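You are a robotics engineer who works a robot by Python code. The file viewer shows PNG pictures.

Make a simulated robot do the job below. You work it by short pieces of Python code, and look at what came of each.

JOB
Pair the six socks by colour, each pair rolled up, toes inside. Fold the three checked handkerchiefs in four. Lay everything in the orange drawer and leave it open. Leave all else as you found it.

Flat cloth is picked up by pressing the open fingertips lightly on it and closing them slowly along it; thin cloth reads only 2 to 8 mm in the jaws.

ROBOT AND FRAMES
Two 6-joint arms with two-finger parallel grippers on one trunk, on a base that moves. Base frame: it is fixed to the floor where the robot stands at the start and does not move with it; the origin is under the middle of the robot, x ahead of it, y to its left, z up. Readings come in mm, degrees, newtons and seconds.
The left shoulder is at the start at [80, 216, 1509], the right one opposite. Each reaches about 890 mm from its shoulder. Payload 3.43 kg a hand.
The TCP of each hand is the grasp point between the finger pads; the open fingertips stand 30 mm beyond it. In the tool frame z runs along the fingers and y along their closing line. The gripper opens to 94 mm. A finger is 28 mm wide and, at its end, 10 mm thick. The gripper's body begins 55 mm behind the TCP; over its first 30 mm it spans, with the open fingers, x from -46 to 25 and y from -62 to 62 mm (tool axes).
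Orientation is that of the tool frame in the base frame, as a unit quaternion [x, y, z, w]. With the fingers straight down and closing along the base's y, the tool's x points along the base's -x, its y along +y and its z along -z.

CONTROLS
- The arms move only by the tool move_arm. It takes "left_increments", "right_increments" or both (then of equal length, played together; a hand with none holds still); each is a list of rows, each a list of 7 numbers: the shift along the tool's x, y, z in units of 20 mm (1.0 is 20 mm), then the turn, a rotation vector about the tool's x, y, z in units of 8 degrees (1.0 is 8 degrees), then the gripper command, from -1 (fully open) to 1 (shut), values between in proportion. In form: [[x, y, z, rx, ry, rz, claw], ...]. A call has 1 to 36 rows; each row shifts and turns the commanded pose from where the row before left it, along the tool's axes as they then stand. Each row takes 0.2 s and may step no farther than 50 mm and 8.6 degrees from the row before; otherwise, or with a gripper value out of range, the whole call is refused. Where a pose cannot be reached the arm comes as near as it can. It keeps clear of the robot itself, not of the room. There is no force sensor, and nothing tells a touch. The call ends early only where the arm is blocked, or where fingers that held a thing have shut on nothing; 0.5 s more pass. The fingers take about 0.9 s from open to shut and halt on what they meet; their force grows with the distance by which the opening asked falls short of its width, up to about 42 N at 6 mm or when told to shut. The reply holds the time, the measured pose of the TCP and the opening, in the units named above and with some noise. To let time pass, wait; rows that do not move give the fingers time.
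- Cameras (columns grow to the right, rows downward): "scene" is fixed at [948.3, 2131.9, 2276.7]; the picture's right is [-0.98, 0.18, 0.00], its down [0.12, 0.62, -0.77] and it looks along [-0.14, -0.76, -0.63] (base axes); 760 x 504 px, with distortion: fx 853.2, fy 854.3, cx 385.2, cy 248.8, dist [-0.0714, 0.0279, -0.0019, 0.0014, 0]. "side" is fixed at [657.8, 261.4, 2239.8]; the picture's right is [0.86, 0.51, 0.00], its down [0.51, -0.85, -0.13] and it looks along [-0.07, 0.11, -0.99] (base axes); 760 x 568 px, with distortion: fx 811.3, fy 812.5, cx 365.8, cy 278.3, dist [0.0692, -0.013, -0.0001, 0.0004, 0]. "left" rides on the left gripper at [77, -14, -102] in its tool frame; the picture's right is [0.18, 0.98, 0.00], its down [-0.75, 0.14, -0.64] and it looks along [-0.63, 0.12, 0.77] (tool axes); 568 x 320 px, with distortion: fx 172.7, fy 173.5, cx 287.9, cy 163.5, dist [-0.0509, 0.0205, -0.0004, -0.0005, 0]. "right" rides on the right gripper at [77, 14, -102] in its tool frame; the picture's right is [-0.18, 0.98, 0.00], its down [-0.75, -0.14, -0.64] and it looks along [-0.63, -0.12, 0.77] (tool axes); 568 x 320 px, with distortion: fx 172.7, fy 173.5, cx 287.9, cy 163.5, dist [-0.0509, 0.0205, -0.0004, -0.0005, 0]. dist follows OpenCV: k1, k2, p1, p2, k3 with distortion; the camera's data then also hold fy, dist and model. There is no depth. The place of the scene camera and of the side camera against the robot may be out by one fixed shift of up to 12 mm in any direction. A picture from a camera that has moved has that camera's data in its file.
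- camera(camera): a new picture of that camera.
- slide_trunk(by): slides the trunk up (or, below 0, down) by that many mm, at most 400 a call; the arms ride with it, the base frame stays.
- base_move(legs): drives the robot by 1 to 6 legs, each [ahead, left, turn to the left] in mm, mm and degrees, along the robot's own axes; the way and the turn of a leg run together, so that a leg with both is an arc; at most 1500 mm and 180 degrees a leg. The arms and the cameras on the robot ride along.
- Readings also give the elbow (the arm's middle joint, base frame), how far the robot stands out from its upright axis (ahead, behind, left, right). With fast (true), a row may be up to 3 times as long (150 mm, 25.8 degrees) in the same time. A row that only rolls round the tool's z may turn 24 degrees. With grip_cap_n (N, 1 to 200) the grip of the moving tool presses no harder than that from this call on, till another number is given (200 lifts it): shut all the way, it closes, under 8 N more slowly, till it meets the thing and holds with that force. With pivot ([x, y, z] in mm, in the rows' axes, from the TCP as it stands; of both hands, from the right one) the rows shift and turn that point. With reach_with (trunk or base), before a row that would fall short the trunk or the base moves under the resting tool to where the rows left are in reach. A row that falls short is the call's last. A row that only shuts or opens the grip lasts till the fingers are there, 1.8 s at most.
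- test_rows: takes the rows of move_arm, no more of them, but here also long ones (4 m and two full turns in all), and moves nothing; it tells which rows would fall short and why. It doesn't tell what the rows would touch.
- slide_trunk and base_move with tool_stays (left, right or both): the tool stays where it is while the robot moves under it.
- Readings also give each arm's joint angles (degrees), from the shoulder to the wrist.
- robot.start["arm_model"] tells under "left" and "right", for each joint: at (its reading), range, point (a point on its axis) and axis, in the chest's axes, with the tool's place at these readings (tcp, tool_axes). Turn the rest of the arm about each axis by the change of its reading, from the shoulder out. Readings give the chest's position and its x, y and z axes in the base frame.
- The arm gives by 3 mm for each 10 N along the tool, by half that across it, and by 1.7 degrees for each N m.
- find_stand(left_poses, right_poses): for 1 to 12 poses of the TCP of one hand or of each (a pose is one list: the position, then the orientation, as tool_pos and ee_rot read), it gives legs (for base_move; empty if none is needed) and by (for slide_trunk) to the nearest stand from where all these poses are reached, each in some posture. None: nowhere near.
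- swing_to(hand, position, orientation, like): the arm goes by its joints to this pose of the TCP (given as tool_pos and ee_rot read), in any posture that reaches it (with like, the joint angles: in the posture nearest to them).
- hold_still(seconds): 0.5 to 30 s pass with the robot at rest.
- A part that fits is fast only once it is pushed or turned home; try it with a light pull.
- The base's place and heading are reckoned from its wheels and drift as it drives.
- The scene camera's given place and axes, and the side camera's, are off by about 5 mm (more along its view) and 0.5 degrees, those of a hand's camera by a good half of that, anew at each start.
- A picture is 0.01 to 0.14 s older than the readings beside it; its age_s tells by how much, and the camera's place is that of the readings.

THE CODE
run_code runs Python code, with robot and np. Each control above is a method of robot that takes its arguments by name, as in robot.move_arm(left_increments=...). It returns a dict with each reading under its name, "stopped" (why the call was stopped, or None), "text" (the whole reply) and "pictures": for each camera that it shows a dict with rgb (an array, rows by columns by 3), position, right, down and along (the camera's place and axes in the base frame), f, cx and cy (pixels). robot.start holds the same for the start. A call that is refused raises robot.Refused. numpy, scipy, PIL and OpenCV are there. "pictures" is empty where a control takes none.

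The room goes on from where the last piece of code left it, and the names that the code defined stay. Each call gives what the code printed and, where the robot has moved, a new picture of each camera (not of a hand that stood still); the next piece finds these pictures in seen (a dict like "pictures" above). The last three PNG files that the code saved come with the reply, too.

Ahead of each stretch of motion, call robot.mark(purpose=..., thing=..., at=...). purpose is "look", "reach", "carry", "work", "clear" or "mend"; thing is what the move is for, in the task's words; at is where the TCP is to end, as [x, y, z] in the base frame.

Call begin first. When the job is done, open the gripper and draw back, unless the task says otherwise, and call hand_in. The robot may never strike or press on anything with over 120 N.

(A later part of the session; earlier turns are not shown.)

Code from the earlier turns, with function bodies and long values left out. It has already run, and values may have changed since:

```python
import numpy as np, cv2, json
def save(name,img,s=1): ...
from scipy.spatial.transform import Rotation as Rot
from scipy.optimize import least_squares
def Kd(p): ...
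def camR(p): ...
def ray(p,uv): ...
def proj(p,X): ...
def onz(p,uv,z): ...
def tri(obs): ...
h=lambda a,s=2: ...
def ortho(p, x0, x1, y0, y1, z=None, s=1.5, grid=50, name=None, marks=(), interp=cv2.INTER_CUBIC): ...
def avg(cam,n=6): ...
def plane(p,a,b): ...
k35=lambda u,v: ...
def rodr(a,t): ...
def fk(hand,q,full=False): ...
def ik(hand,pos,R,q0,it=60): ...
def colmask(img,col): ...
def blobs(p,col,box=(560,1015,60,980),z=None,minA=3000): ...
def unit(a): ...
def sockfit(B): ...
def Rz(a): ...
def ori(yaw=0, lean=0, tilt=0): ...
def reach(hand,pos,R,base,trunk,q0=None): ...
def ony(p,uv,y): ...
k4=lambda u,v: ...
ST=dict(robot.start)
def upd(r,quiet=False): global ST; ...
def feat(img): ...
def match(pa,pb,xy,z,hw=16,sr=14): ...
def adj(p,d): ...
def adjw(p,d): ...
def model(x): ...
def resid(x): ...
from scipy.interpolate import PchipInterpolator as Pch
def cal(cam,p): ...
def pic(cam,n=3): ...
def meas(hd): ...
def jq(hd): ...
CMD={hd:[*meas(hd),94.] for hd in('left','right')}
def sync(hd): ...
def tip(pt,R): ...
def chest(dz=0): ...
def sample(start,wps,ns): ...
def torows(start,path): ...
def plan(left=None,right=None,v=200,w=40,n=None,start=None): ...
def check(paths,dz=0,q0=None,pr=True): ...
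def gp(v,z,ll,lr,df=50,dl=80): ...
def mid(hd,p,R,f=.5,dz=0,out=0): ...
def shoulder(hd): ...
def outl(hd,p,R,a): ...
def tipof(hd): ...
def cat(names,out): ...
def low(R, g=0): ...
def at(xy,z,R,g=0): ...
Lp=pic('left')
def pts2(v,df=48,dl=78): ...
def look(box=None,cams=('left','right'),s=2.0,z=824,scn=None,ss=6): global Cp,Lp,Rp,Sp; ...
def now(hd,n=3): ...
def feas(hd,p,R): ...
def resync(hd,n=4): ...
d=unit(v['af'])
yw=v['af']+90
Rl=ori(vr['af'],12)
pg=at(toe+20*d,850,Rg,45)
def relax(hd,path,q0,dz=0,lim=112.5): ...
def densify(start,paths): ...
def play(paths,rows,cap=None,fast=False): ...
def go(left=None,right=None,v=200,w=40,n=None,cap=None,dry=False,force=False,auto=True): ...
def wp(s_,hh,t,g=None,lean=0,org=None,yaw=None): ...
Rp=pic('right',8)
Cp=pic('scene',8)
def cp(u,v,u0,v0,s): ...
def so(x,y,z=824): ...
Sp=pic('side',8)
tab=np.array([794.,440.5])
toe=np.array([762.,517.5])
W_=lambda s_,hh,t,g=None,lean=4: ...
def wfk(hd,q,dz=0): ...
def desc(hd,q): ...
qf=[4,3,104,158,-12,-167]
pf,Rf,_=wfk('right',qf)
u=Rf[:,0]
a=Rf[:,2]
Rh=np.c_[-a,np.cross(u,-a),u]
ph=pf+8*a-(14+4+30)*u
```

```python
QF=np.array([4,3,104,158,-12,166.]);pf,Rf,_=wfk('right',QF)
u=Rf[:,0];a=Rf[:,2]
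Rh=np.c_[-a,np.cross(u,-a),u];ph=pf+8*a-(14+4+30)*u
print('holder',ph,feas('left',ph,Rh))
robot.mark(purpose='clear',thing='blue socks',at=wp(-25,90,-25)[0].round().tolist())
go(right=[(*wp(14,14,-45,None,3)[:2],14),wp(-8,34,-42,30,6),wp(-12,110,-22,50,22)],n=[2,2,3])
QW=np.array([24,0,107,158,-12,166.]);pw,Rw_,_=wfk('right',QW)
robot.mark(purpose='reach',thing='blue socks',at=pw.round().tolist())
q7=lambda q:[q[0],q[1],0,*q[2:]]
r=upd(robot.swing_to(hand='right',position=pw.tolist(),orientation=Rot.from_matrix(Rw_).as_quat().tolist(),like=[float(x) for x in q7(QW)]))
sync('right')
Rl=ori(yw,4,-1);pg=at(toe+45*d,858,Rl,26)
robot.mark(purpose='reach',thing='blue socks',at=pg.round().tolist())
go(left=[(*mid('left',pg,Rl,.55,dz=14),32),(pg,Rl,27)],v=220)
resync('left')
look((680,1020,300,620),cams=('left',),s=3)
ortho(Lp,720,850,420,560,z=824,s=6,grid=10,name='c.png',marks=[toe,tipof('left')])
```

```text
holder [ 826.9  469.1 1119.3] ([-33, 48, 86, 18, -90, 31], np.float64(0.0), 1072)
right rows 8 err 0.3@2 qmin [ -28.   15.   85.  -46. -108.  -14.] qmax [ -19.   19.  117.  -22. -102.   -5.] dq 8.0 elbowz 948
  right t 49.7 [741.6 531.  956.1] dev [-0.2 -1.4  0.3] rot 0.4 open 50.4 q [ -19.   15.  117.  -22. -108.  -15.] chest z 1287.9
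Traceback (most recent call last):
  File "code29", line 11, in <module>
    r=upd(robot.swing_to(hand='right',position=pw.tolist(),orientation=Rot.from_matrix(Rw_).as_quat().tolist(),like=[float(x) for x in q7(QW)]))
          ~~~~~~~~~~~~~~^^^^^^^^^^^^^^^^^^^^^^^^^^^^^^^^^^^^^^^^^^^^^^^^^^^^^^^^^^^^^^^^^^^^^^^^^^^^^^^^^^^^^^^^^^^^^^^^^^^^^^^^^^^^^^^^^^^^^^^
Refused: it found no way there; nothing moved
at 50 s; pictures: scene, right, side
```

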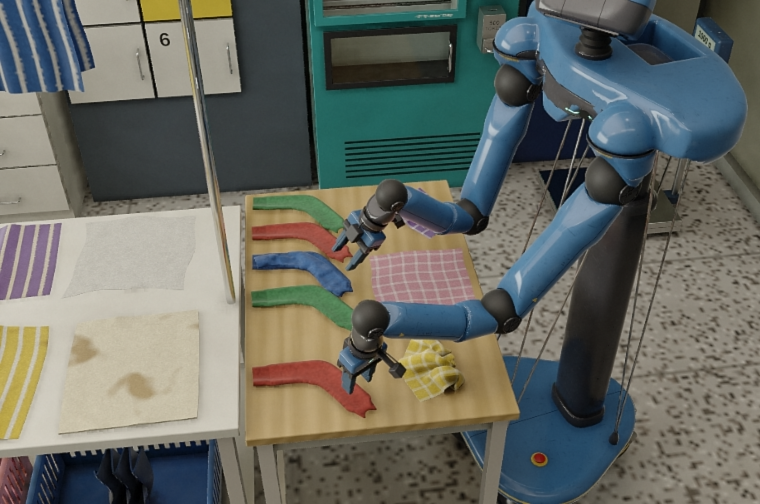

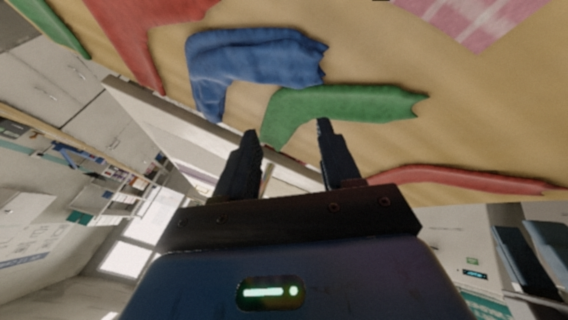

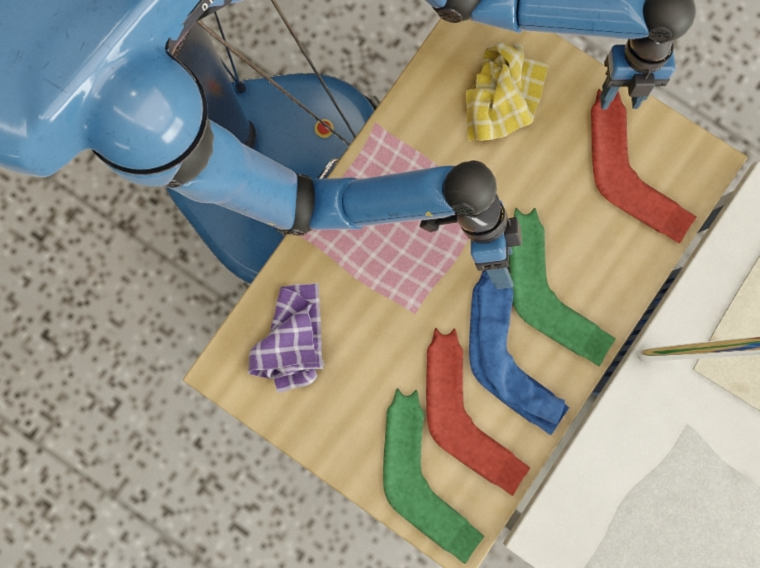

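```python
def jpath(hd,Qs,ns,g=None,blend=True):
    q0=ik(hd,*(lambda o,Rb:(Rb.T@(CMD[hd][0]-o),Rb.T@CMD[hd][1]))(*chest()),jq(hd))[0]
    T=np.r_[0,np.cumsum(ns)].astype(float);A=np.array([q0,*Qs],float);t=np.arange(1,int(T[-1])+1)
    Q=Pch(np.r_[-1,T,T[-1]+1],np.concatenate([A[:1],A,A[-1:]]))(t)
    G=np.interp(t,T,[CMD[hd][2],*([CMD[hd][2]]*len(Qs) if g is None else g)])
    return [(*wfk(hd,q)[:2],gg) for q,gg in zip(Q,G)],Q
def hold(hd,n,st=None):s_=st or CMD[hd];return [(s_[0],s_[1],s_[2])]*n
def rowmax(rows):return {hd:(round(np.linalg.norm(r[:,:3],axis=1).max()*20,1),round(np.linalg.norm(r[:,3:6],axis=1).max()*8,1)) for hd,r in rows.items()}
QW=np.array([24,0,107,158,-12,166.])
pr_,Q=jpath('right',[[8,8,106,0,-58,20],[22,2,106,70,-16,90],QW],[9,11,12],g=[50,50,50])
print(np.array([p[0] for p in pr_])[::3])
Rl=ori(yw,4,-1);pg=at(toe+45*d,858,Rl,26)
pl_,_=plan(left=[(*mid('left',pg,Rl,.55,dz=14),32),(pg,Rl,27)],v=200)
pl_=pl_['left'];pl_=hold('left',len(pr_)-len(pl_)-2)+pl_+[pl_[-1]]*2
paths={'left':pl_,'right':pr_};rows={hd:torows(CMD[hd],paths[hd]) for hd in paths}
print(rowmax(rows));check(paths)
t=robot.test_rows(left_increments=rows['left'].round(5).tolist(),right_increments=rows['right'].round(5).tolist());print(t['text'])
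```

```text
[[ 746.4  528.8  953.7]
 [ 794.2  484.7  931. ]
 [ 842.   417.7  910.7]
 [ 862.6  381.4  923.1]
 [ 870.4  363.8  958.7]
 [ 865.5  336.6 1000.2]
 [ 853.6  308.8 1027.5]
 [ 843.5  299.9 1043.6]
 [ 831.2  286.6 1062.7]
 [ 820.3  268.6 1075.2]
 [ 814.4  256.5 1079.3]]
{'left': (np.float64(43.6), np.float64(6.8)), 'right': (np.float64(30.1), np.float64(18.0))}
left rows 32 err 0.0@27 qmin [ -41.   32.   43.   -3. -110.  -68.] qmax [  5.  53.  85.  13. -93.  58.] dq 11.0 elbowz 1002
right rows 32 err 0.2@29 qmin [ -18.    0.  106.  -21. -106.  -14.] qmax [ 24.  15. 116. 158. -12. 166.] dq 10.0 elbowz 926
every row is in reach
at 50 s; pictures: scene, side
```

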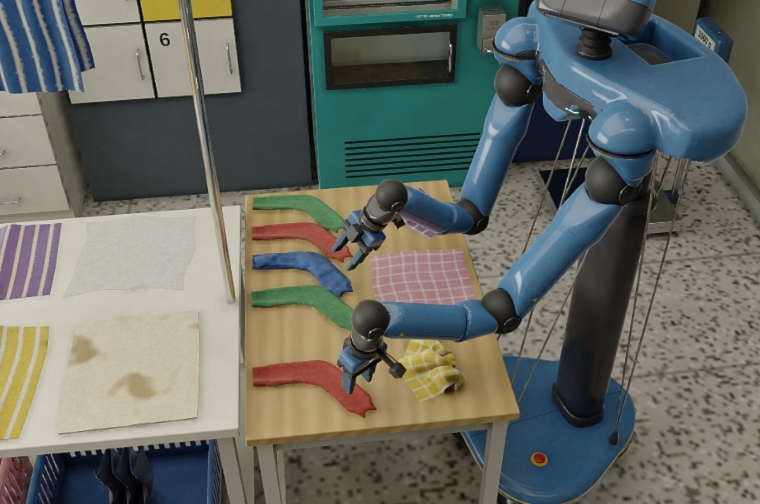

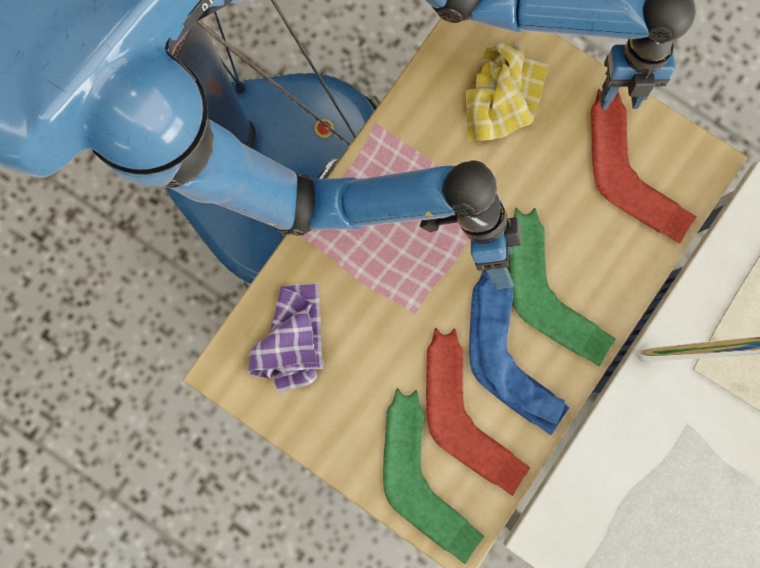

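```python
def hull(hd,p,R,g):
    sy=-14 if hd=='left' else 14
    pts=[[x,y,30] for x in(-14,14) for y in(-g/2-10,g/2+10)]+[[x,y,z] for x in(-46,25) for y in(-62,62) for z in(-55,-85)]+[[77+a,sy+b,-102+c] for a in(-15,22) for b in(-20,20) for c in(-22,15)]+[[-62,0,-90],[-62,0,-130]]
    return np.array(pts)@R.T+p
def minz(paths):return {hd:round(min(hull(hd,*s_)[:,2].min() for s_ in paths[hd])) for hd in paths}
pr_,Q=jpath('right',[[8,10,112,0,-58,20],[22,3,109,70,-16,90],QW],[9,11,12],g=[50,50,50])
paths={'left':pl_,'right':pr_};rows={hd:torows(CMD[hd],paths[hd]) for hd in paths}
print(minz(paths),rowmax(rows))
robot.mark(purpose='reach',thing='blue socks',at=pg.round().tolist())
play(paths,rows,fast=True)
resync('left');resync('right')
look((680,1020,300,620),cams=('left',),s=3)
ortho(Lp,720,850,420,560,z=824,s=6,grid=10,name='c.png',marks=[toe,tipof('left')])
```

```text
{'left': 858, 'right': 912} {'left': (np.float64(43.6), np.float64(6.8)), 'right': (np.float64(30.1), np.float64(18.0))}
  left t 56.5 [783.1 476.7 886.9] dev [ 2.7 -0.2 -2.4] rot 0.7 open 26.2 q [-40.  54.  40.  -3. -92.  58.] chest z 1287.9
  right t 56.5 [ 814.4  254.7 1080.2] dev [ 0.4 -0.9  0.6] rot 0.2 open 50.4 q [ 24.   0. 107. 156. -12. 168.] chest z 1287.9
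at 56 s; pictures: scene, right, left, side, a.png, b.png, c.png
```

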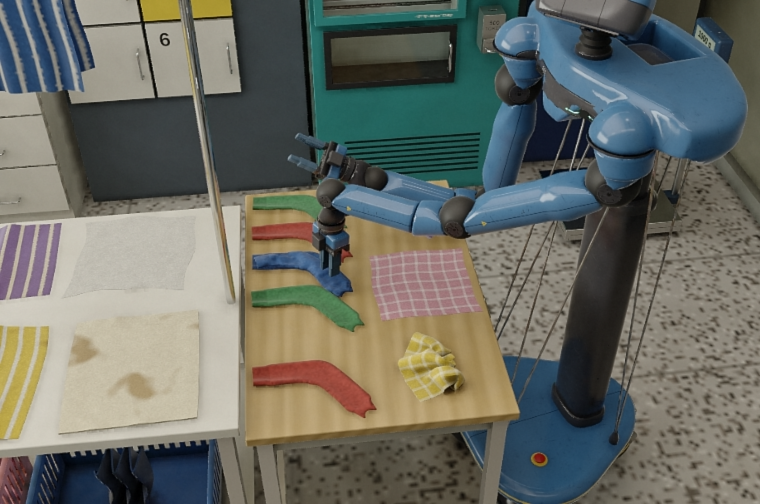

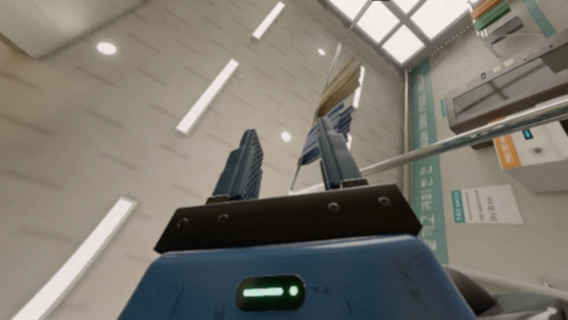

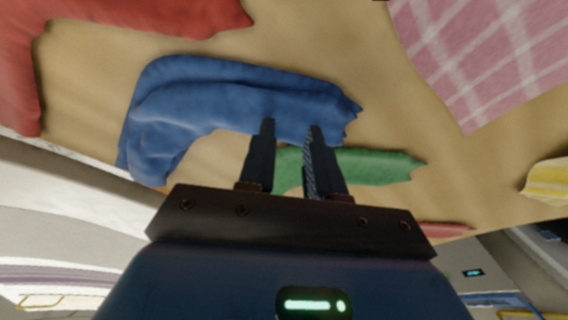

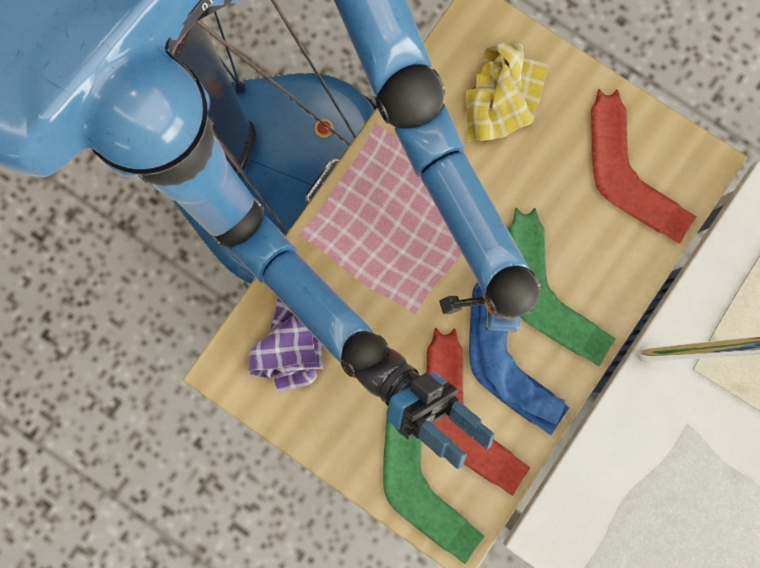

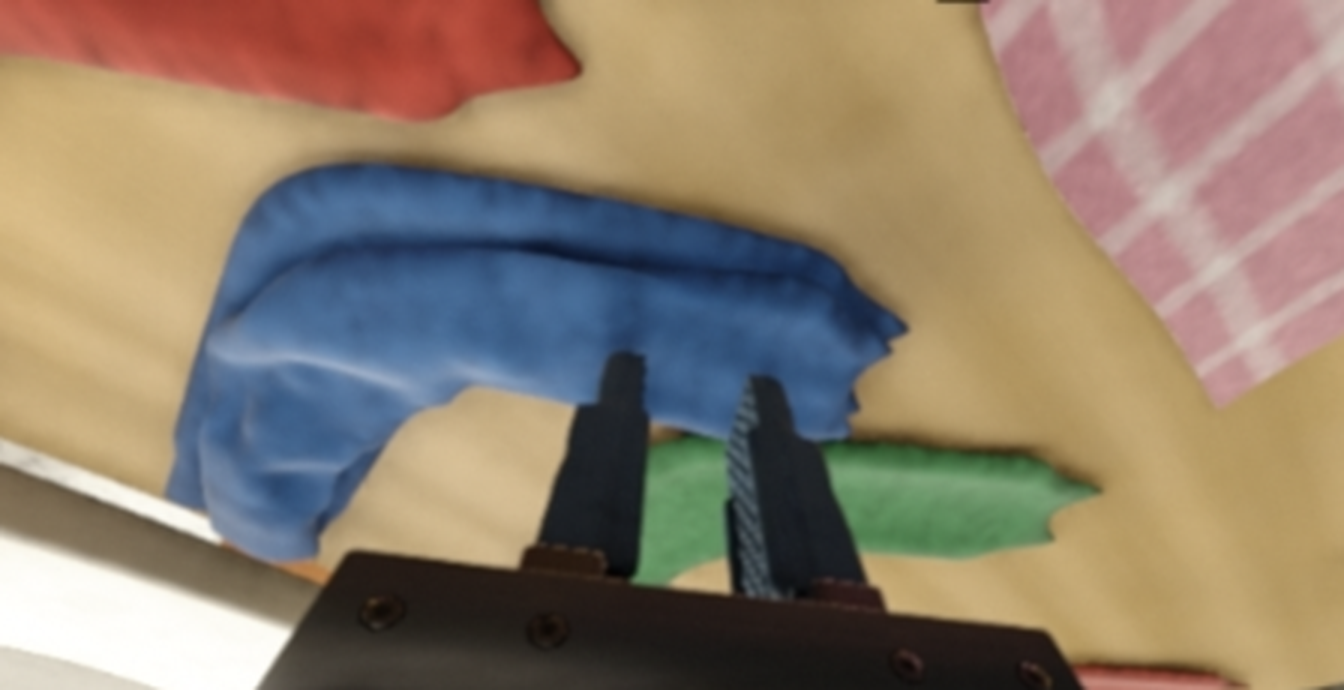

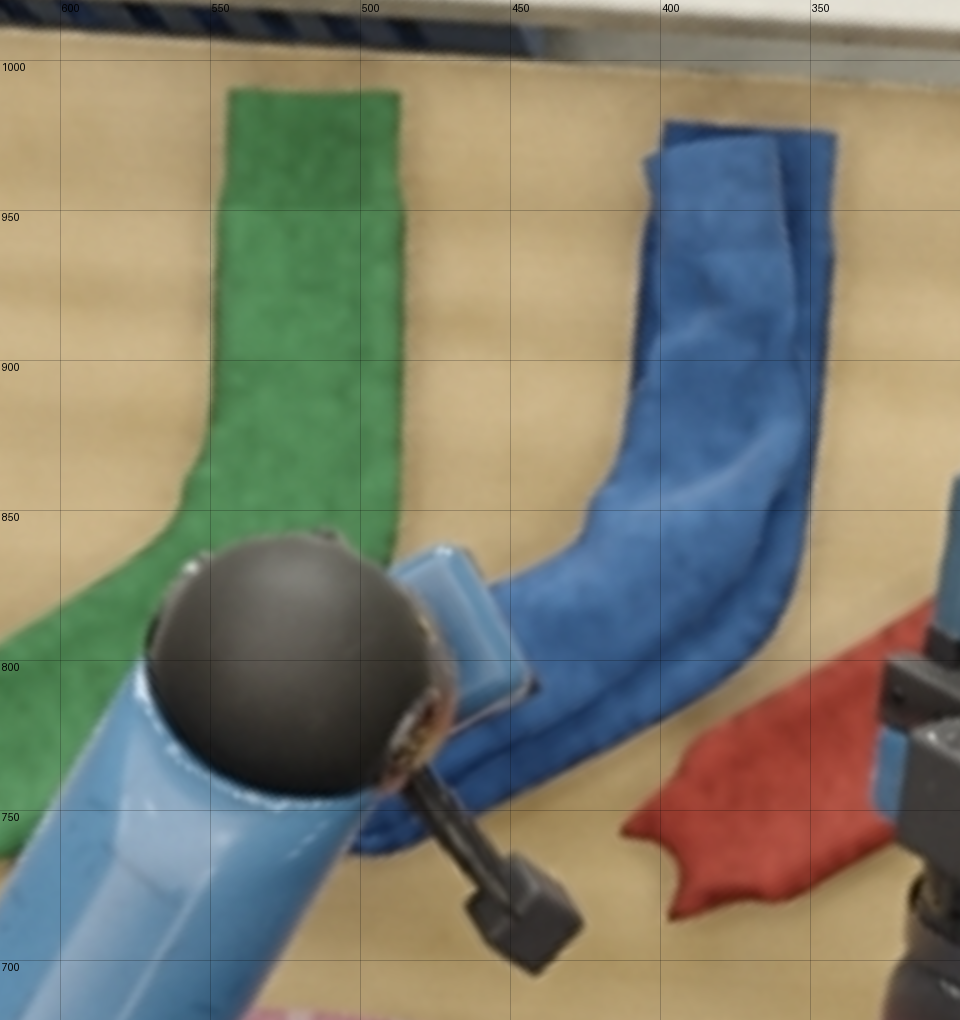

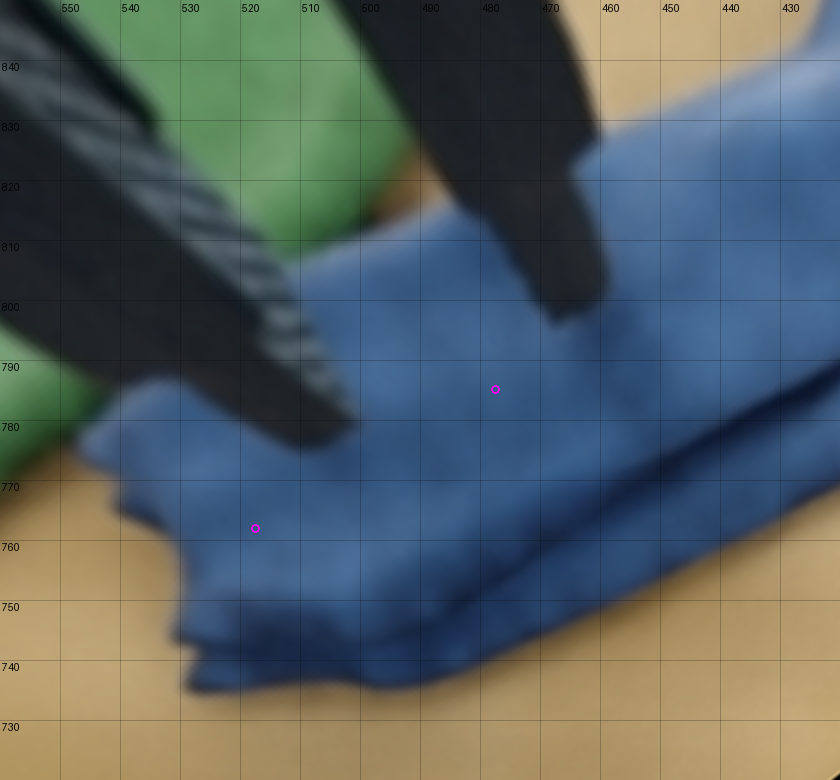

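```python
toe=np.array([751.5,536.]);Rl=ori(yw,3,0);c=toe+47*d+np.array([.89,.46])*1
robot.mark(purpose='reach',thing='blue socks',at=at(c,822.5,Rl).round().tolist())
go(left=[(at(c,834,Rl),Rl,34),(at(c,822.5,Rl),Rl,34)],n=[2,2])
go(left=[(at(c,823,Rl),Rl,3),(at(c,824,Rl),Rl,0)],n=[6,2])
look((680,1020,300,620),cams=('left',),s=3)
```

```text
left rows 4 err 0.3@0 qmin [-40.  50.  42.  -3. -93.  57.] qmax [-39.  52.  44.  -3. -90.  58.] dq 2.0 elbowz 1083
  left t 57.8 [772.4 495.4 855.5] dev [0.  1.5 2.3] rot 0.7 open 34.4 q [-39.  49.  44.  -2. -91.  57.] chest z 1288.0
left rows 8 err 0.2@3 qmin [-39.  50.  41.  -3. -90.  57.] qmax [-39.  50.  42.  -3. -90.  57.] dq 0.0 elbowz 1085
  left t 61.9 [772.4 494.8 856. ] dev [0.  0.9 1.3] rot 0.1 open 4.0 q [-39.  50.  43.  -2. -91.  57.] chest z 1287.9
at 62 s; pictures: scene, left, side, a.png, b.png, c.png
```

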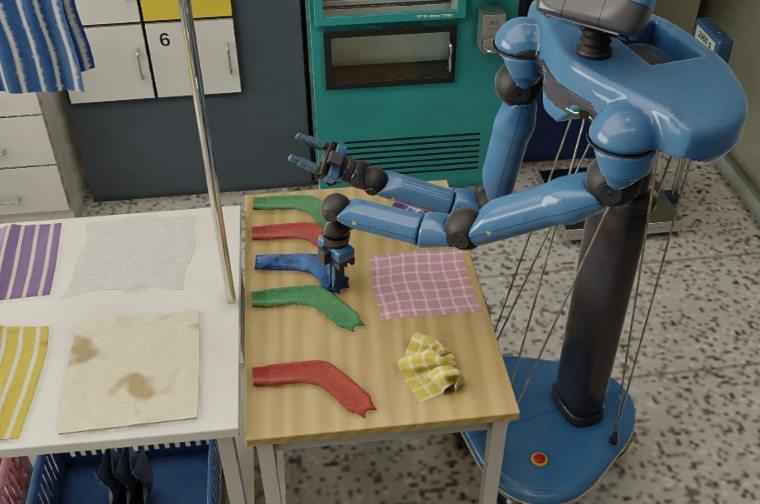

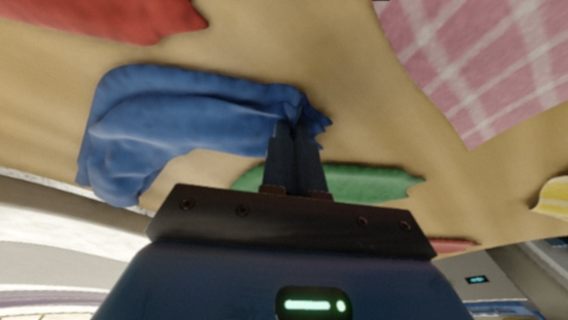

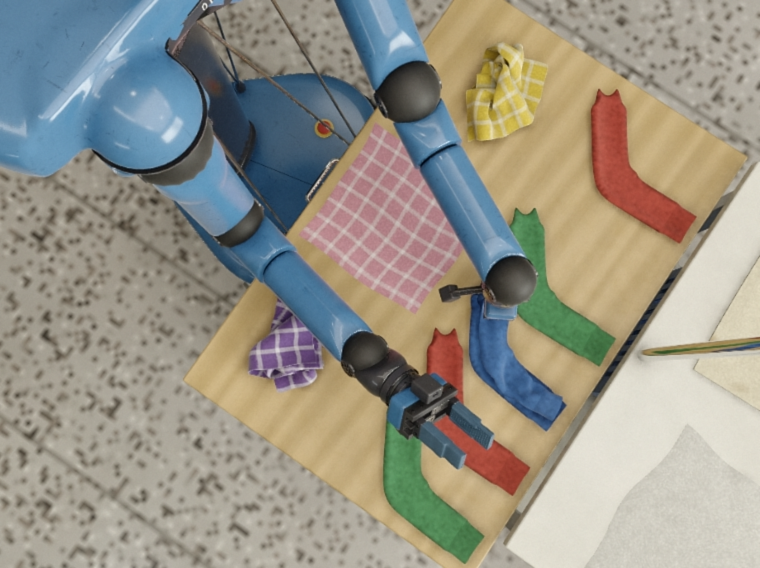

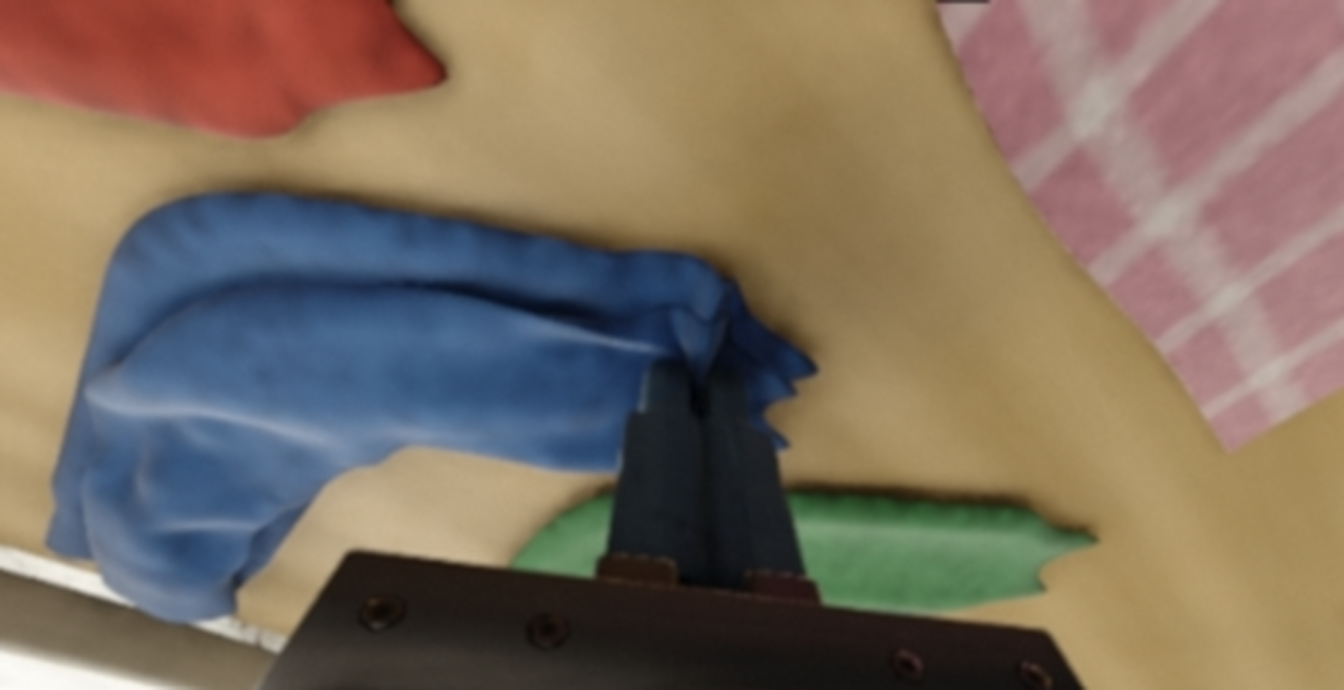

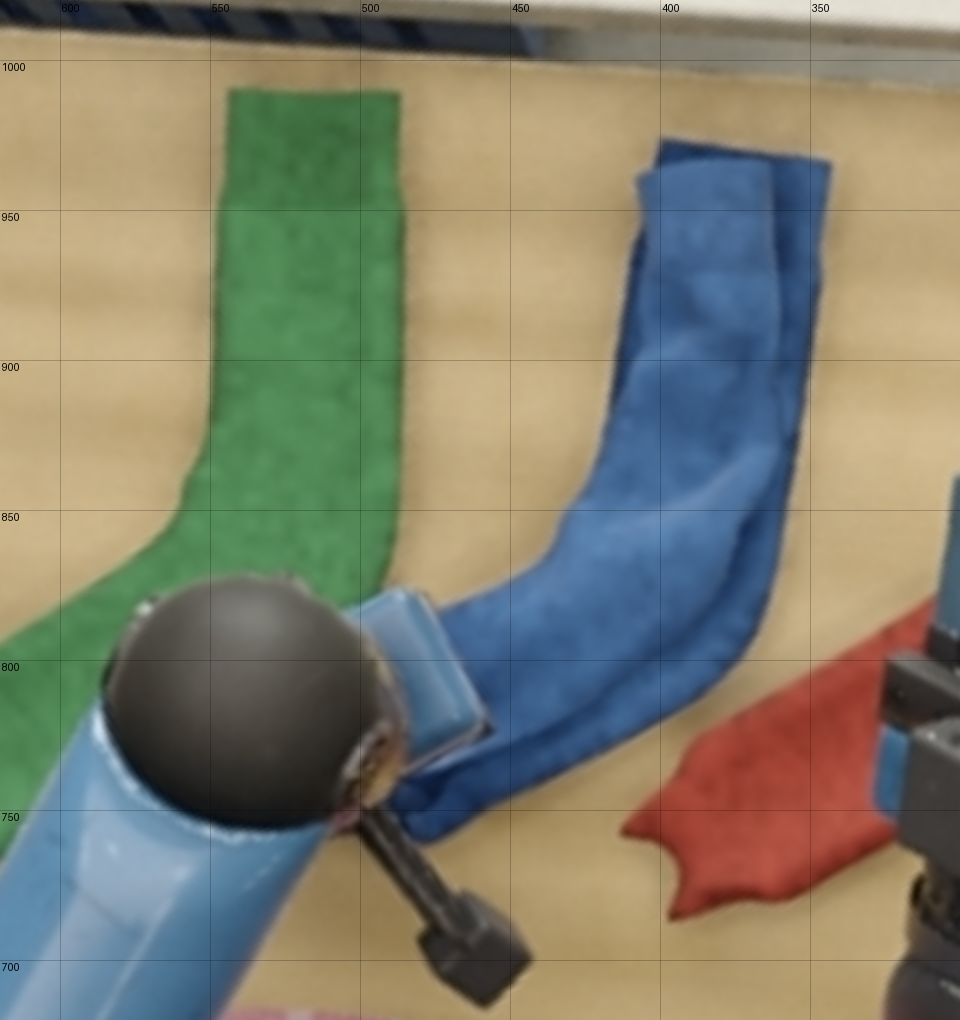

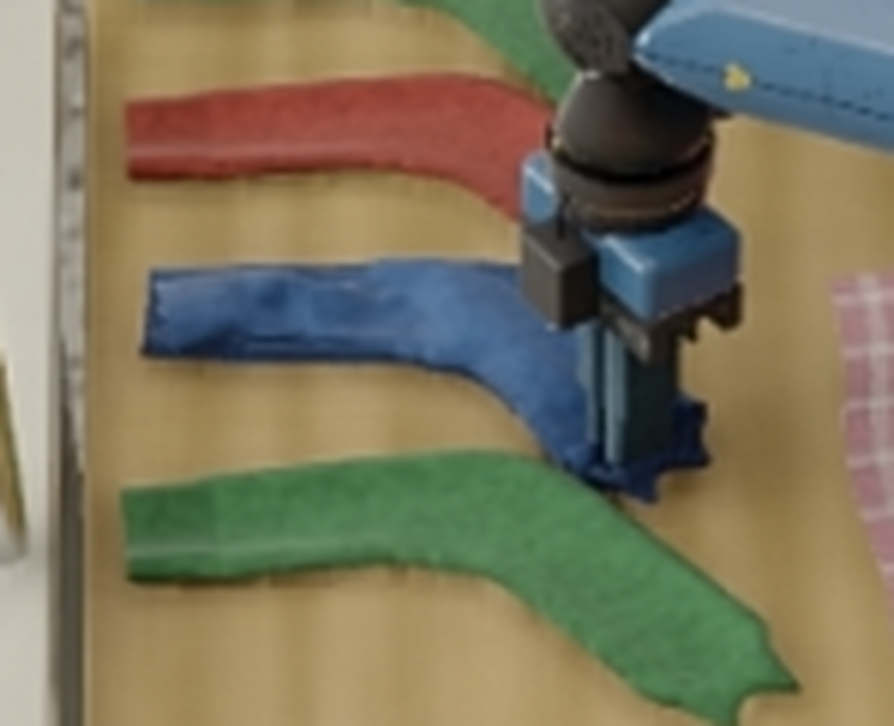

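```python
QF=np.array([4,3,104,158,-12,166.]);pf,Rf,_=wfk('right',QF)
u=Rf[:,0];a=Rf[:,2];Rh=np.c_[-a,np.cross(u,-a),u];ph=pf+8*a-(14+4+30)*u
robot.mark(purpose='carry',thing='blue socks',at=ph.round().tolist())
p1,R1=mid('left',ph,Rh,.33);p1[:2]=[790,470]
go(left=[(p1,R1)],v=100)
look((680,1020,300,620),cams=('left',),s=3,scn=980)
```

```text
left rows 5 err 0.0@1 qmin [-40.  46.  48.  -2. -95.  49.] qmax [-39.  48.  65.   1. -91.  55.] dq 5.0 elbowz 1062
  left t 63.5 [789.8 471.4 943.1] dev [-0.2  1.4  1.1] rot 0.3 open 4.0 q [-40.  46.  66.   1. -94.  49.] chest z 1287.9
at 63 s; pictures: scene, left, side, a.png, b.png, c.png
```

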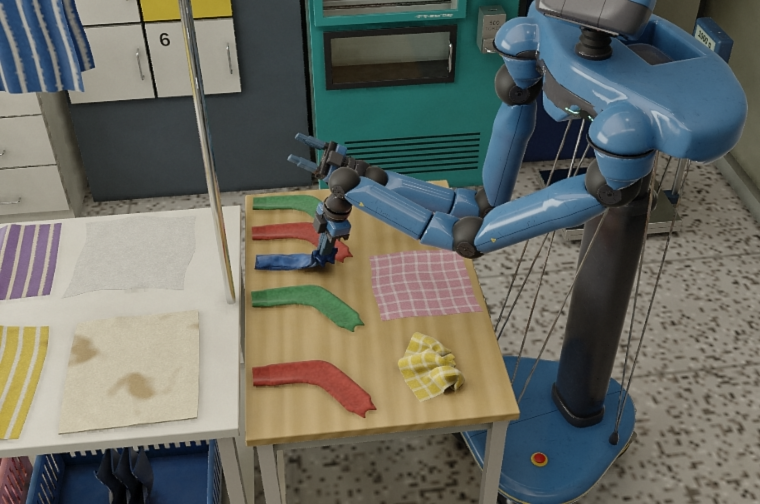

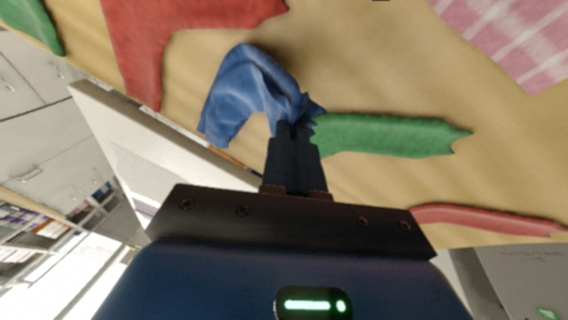

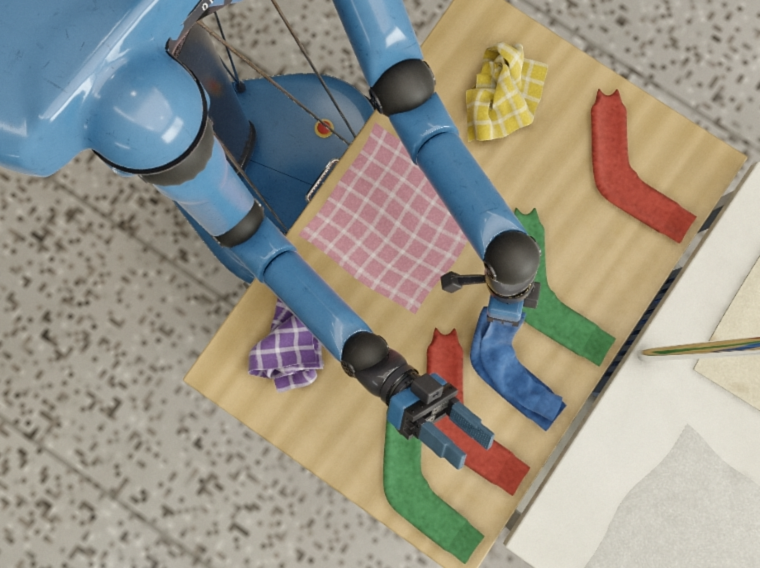

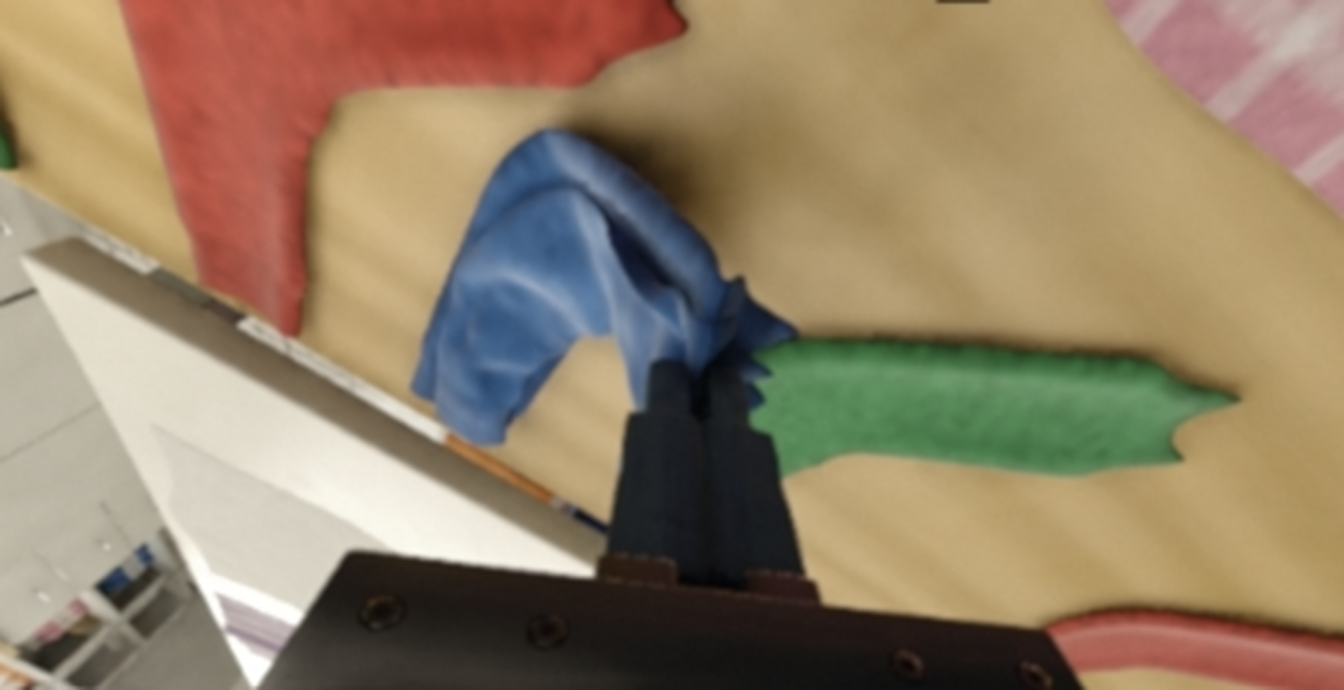

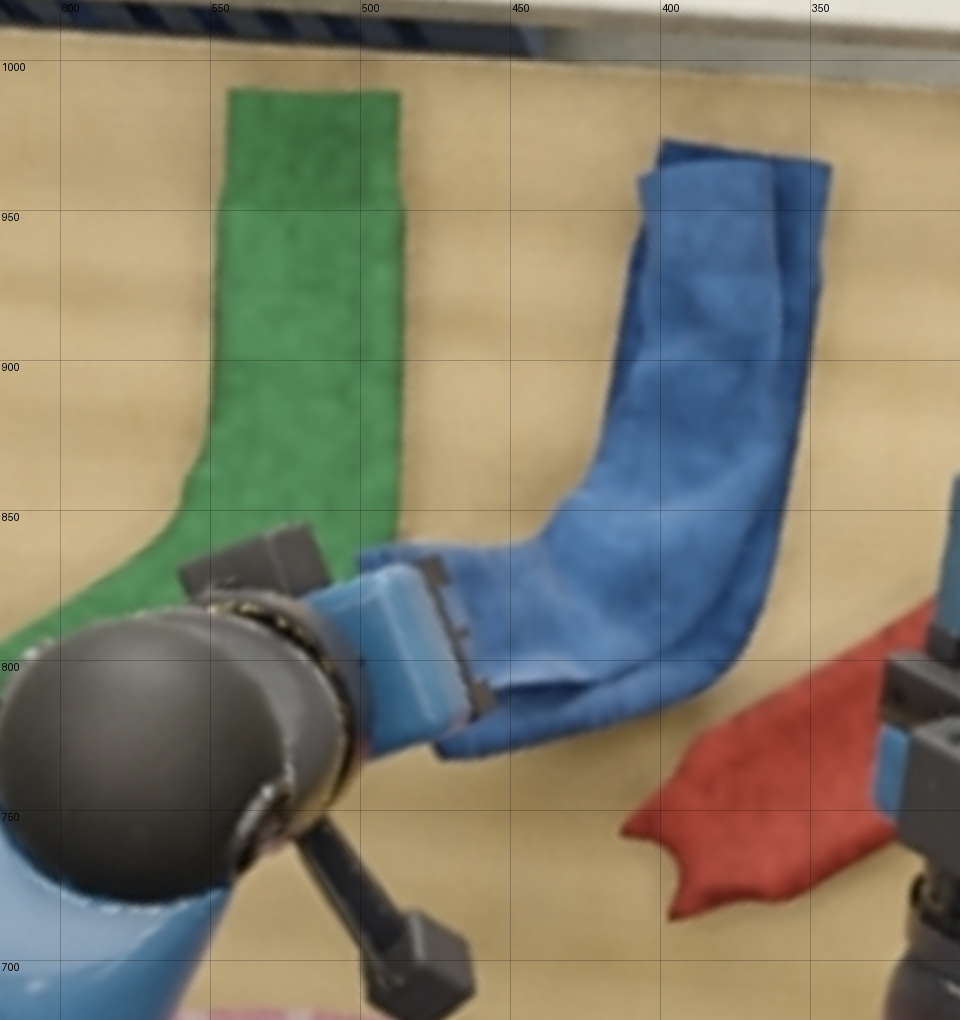

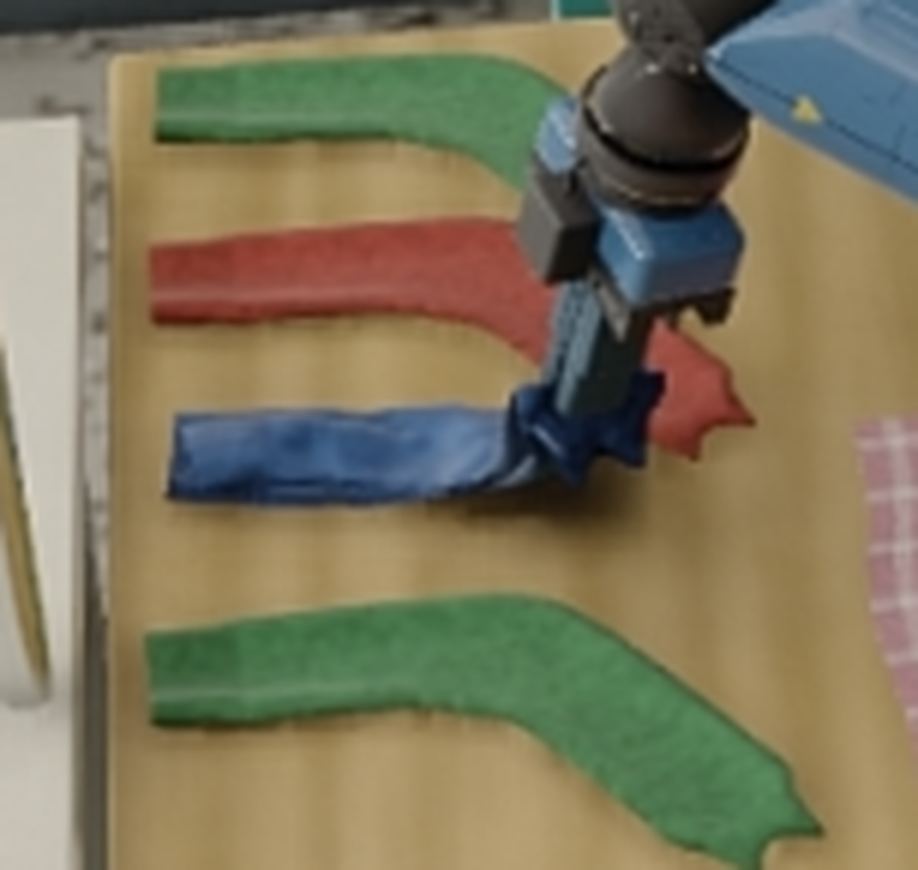

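```python
pm,Rm=mid('left',ph,Rh,.5);pm[:2]=[825,450]
pret=pf-85*a
pmr,Rmr=mid('right',pret,Rf,.4);pmr=pmr-15*a
go(left=[(pm,Rm),(ph,Rh),(None,None)],right=[(CMD['right'][0]+[-15,10,-8],None,55),(pmr,Rmr,62),(pret,Rf,70)],v=130,auto=False)
def look3(c,half=110,cams=('left','right'),sc=5):
    global Lp,Rp,Sp,Cp
    Sp=pic('side');Cp=pic('scene');ims=[]
    for k in cams:
        p=pic(k);ims.append(p['rgb'][0:230,84:484])
        if k=='left':Lp=p
        else:Rp=p
    if ims:save('a.png',np.vstack(ims),3)
    for p,nm in((Sp,'b.png'),(Cp,'c.png')):
        uv=proj(p,c);hw=int(half*p['f']/np.linalg.norm(np.array(c)-p['position']))
        pad=np.pad(p['rgb'],((400,400),(400,400),(0,0)));u0,v0=int(uv[0])-hw+400,int(uv[1])-hw+400
        s_=900/(2*hw);save(nm,pad[v0:v0+2*hw,u0:u0+2*hw],s_);CROP[nm[0]]=(u0-400,v0-400,s_)
CROP={}
look3(pf-[0,0,90],210)
```

```text
left rows 13 err 0.0@5 qmin [-39.  45.  67.   2. -92.  31.] qmax [-33.  49.  86.  18. -90.  47.] dq 4.0 elbowz 1058
right rows 13 err 14.9@11 qmin [  5. -10. 107. 155. -19. 155.] qmax [ 24.  -0. 111. 164. -12. 169.] dq 7.0 elbowz 924
Traceback (most recent call last):
  File "code34", line 5, in <module>
    go(left=[(pm,Rm),(ph,Rh),(None,None)],right=[(CMD['right'][0]+[-15,10,-8],None,55),(pmr,Rmr,62),(pret,Rf,70)],v=130,auto=False)
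    ~~^^^^^^^^^^^^^^^^^^^^^^^^^^^^^^^^^^^^^^^^^^^^^^^^^^^^^^^^^^^^^^^^^^^^^^^^^^^^^^^^^^^^^^^^^^^^^^^^^^^^^^^^^^^^^^^^^^^^^^^^^^^^^
  File "code21", line 54, in go
    if not ok and not force: raise RuntimeError('out of reach by model')
                             ^^^^^^^^^^^^^^^^^^^^^^^^^^^^^^^^^^^^^^^^^^^
RuntimeError: out of reach by model
at 63 s; pictures: none, as the robot has not moved
```

```python
def qpos(hd,p,q):
    q=np.array(q,float);s=least_squares(lambda x:wfk(hd,np.r_[x,q[3:]])[0]-p,q[:3]);return np.r_[s.x,q[3:]]
Qr=qpos('right',pf-80*a,QF);print(Qr,desc('right',Qr))
pl_=plan(left=[(pm,Rm),(ph,Rh)],v=130)[0]['left'];pl_=pl_+[pl_[-1]]*3
pr_,_=jpath('right',[[20,-7,109,157,-12,166],Qr],[len(pl_)-8,8],g=[58,70])
paths={'left':pl_,'right':pr_};rows={hd:torows(CMD[hd],paths[hd]) for hd in paths}
print(rowmax(rows),minz(paths));check(paths)
play(paths,rows)
def look3(c,half=110,cams=('left','right'),sc=5):
    global Lp,Rp,Sp,Cp
    Sp=pic('side');Cp=pic('scene');ims=[]
    for k in cams:
        p=pic(k);ims.append(p['rgb'][0:230,84:484])
        if k=='left':Lp=p
        else:Rp=p
    if ims:save('a.png',np.vstack(ims),3)
    for p,nm in((Sp,'b.png'),(Cp,'c.png')):
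        uv=proj(p,c);hw=int(half*p['f']/np.linalg.norm(np.array(c)-p['position']))
        pad=np.pad(p['rgb'],((400,400),(400,400),(0,0)));u0,v0=int(uv[0])-hw+400,int(uv[1])-hw+400
        s_=900/(2*hw);save(nm,pad[v0:v0+2*hw,u0:u0+2*hw],s_);CROP[nm[0]]=(u0-400,v0-400,s_)
CROP={}
look3(pf-[0,0,90],210)
```

```text
[  4.7  -9.6 112.7 158.  -12.  166. ] tcp [ 773.3  429.4 1044.5] az 9 el 24 x [0.42, -0.55, -0.72] elbow [272.1 374.1 924.5] wrist [588.7 399.  960.6]
{'left': (np.float64(32.2), np.float64(4.3)), 'right': (np.float64(30.9), np.float64(2.8))} {'left': 918, 'right': 895}
left rows 11 err 0.0@5 qmin [-39.  45.  67.   2. -92.  31.] qmax [-33.  49.  86.  18. -90.  47.] dq 4.0 elbowz 1058
right rows 11 err 0.3@0 qmin [  5. -10. 107. 157. -12. 166.] qmax [ 23.  -2. 113. 158. -12. 166.] dq 3.0 elbowz 924
  left t 65.9 [ 826.2  471.6 1120.1] dev [-0.7  2.4  0.8] rot 0.2 open 3.8 q [-33.  48.  86.  18. -90.  31.] chest z 1287.9
  right t 65.9 [ 771.3  428.3 1045.2] dev [-2.  -1.1  0.7] rot 0.3 open 70.0 q [  5. -10. 113. 157. -12. 167.] chest z 1287.9
at 69 s; pictures: scene, right, left, side, a.png, b.png, c.png
```

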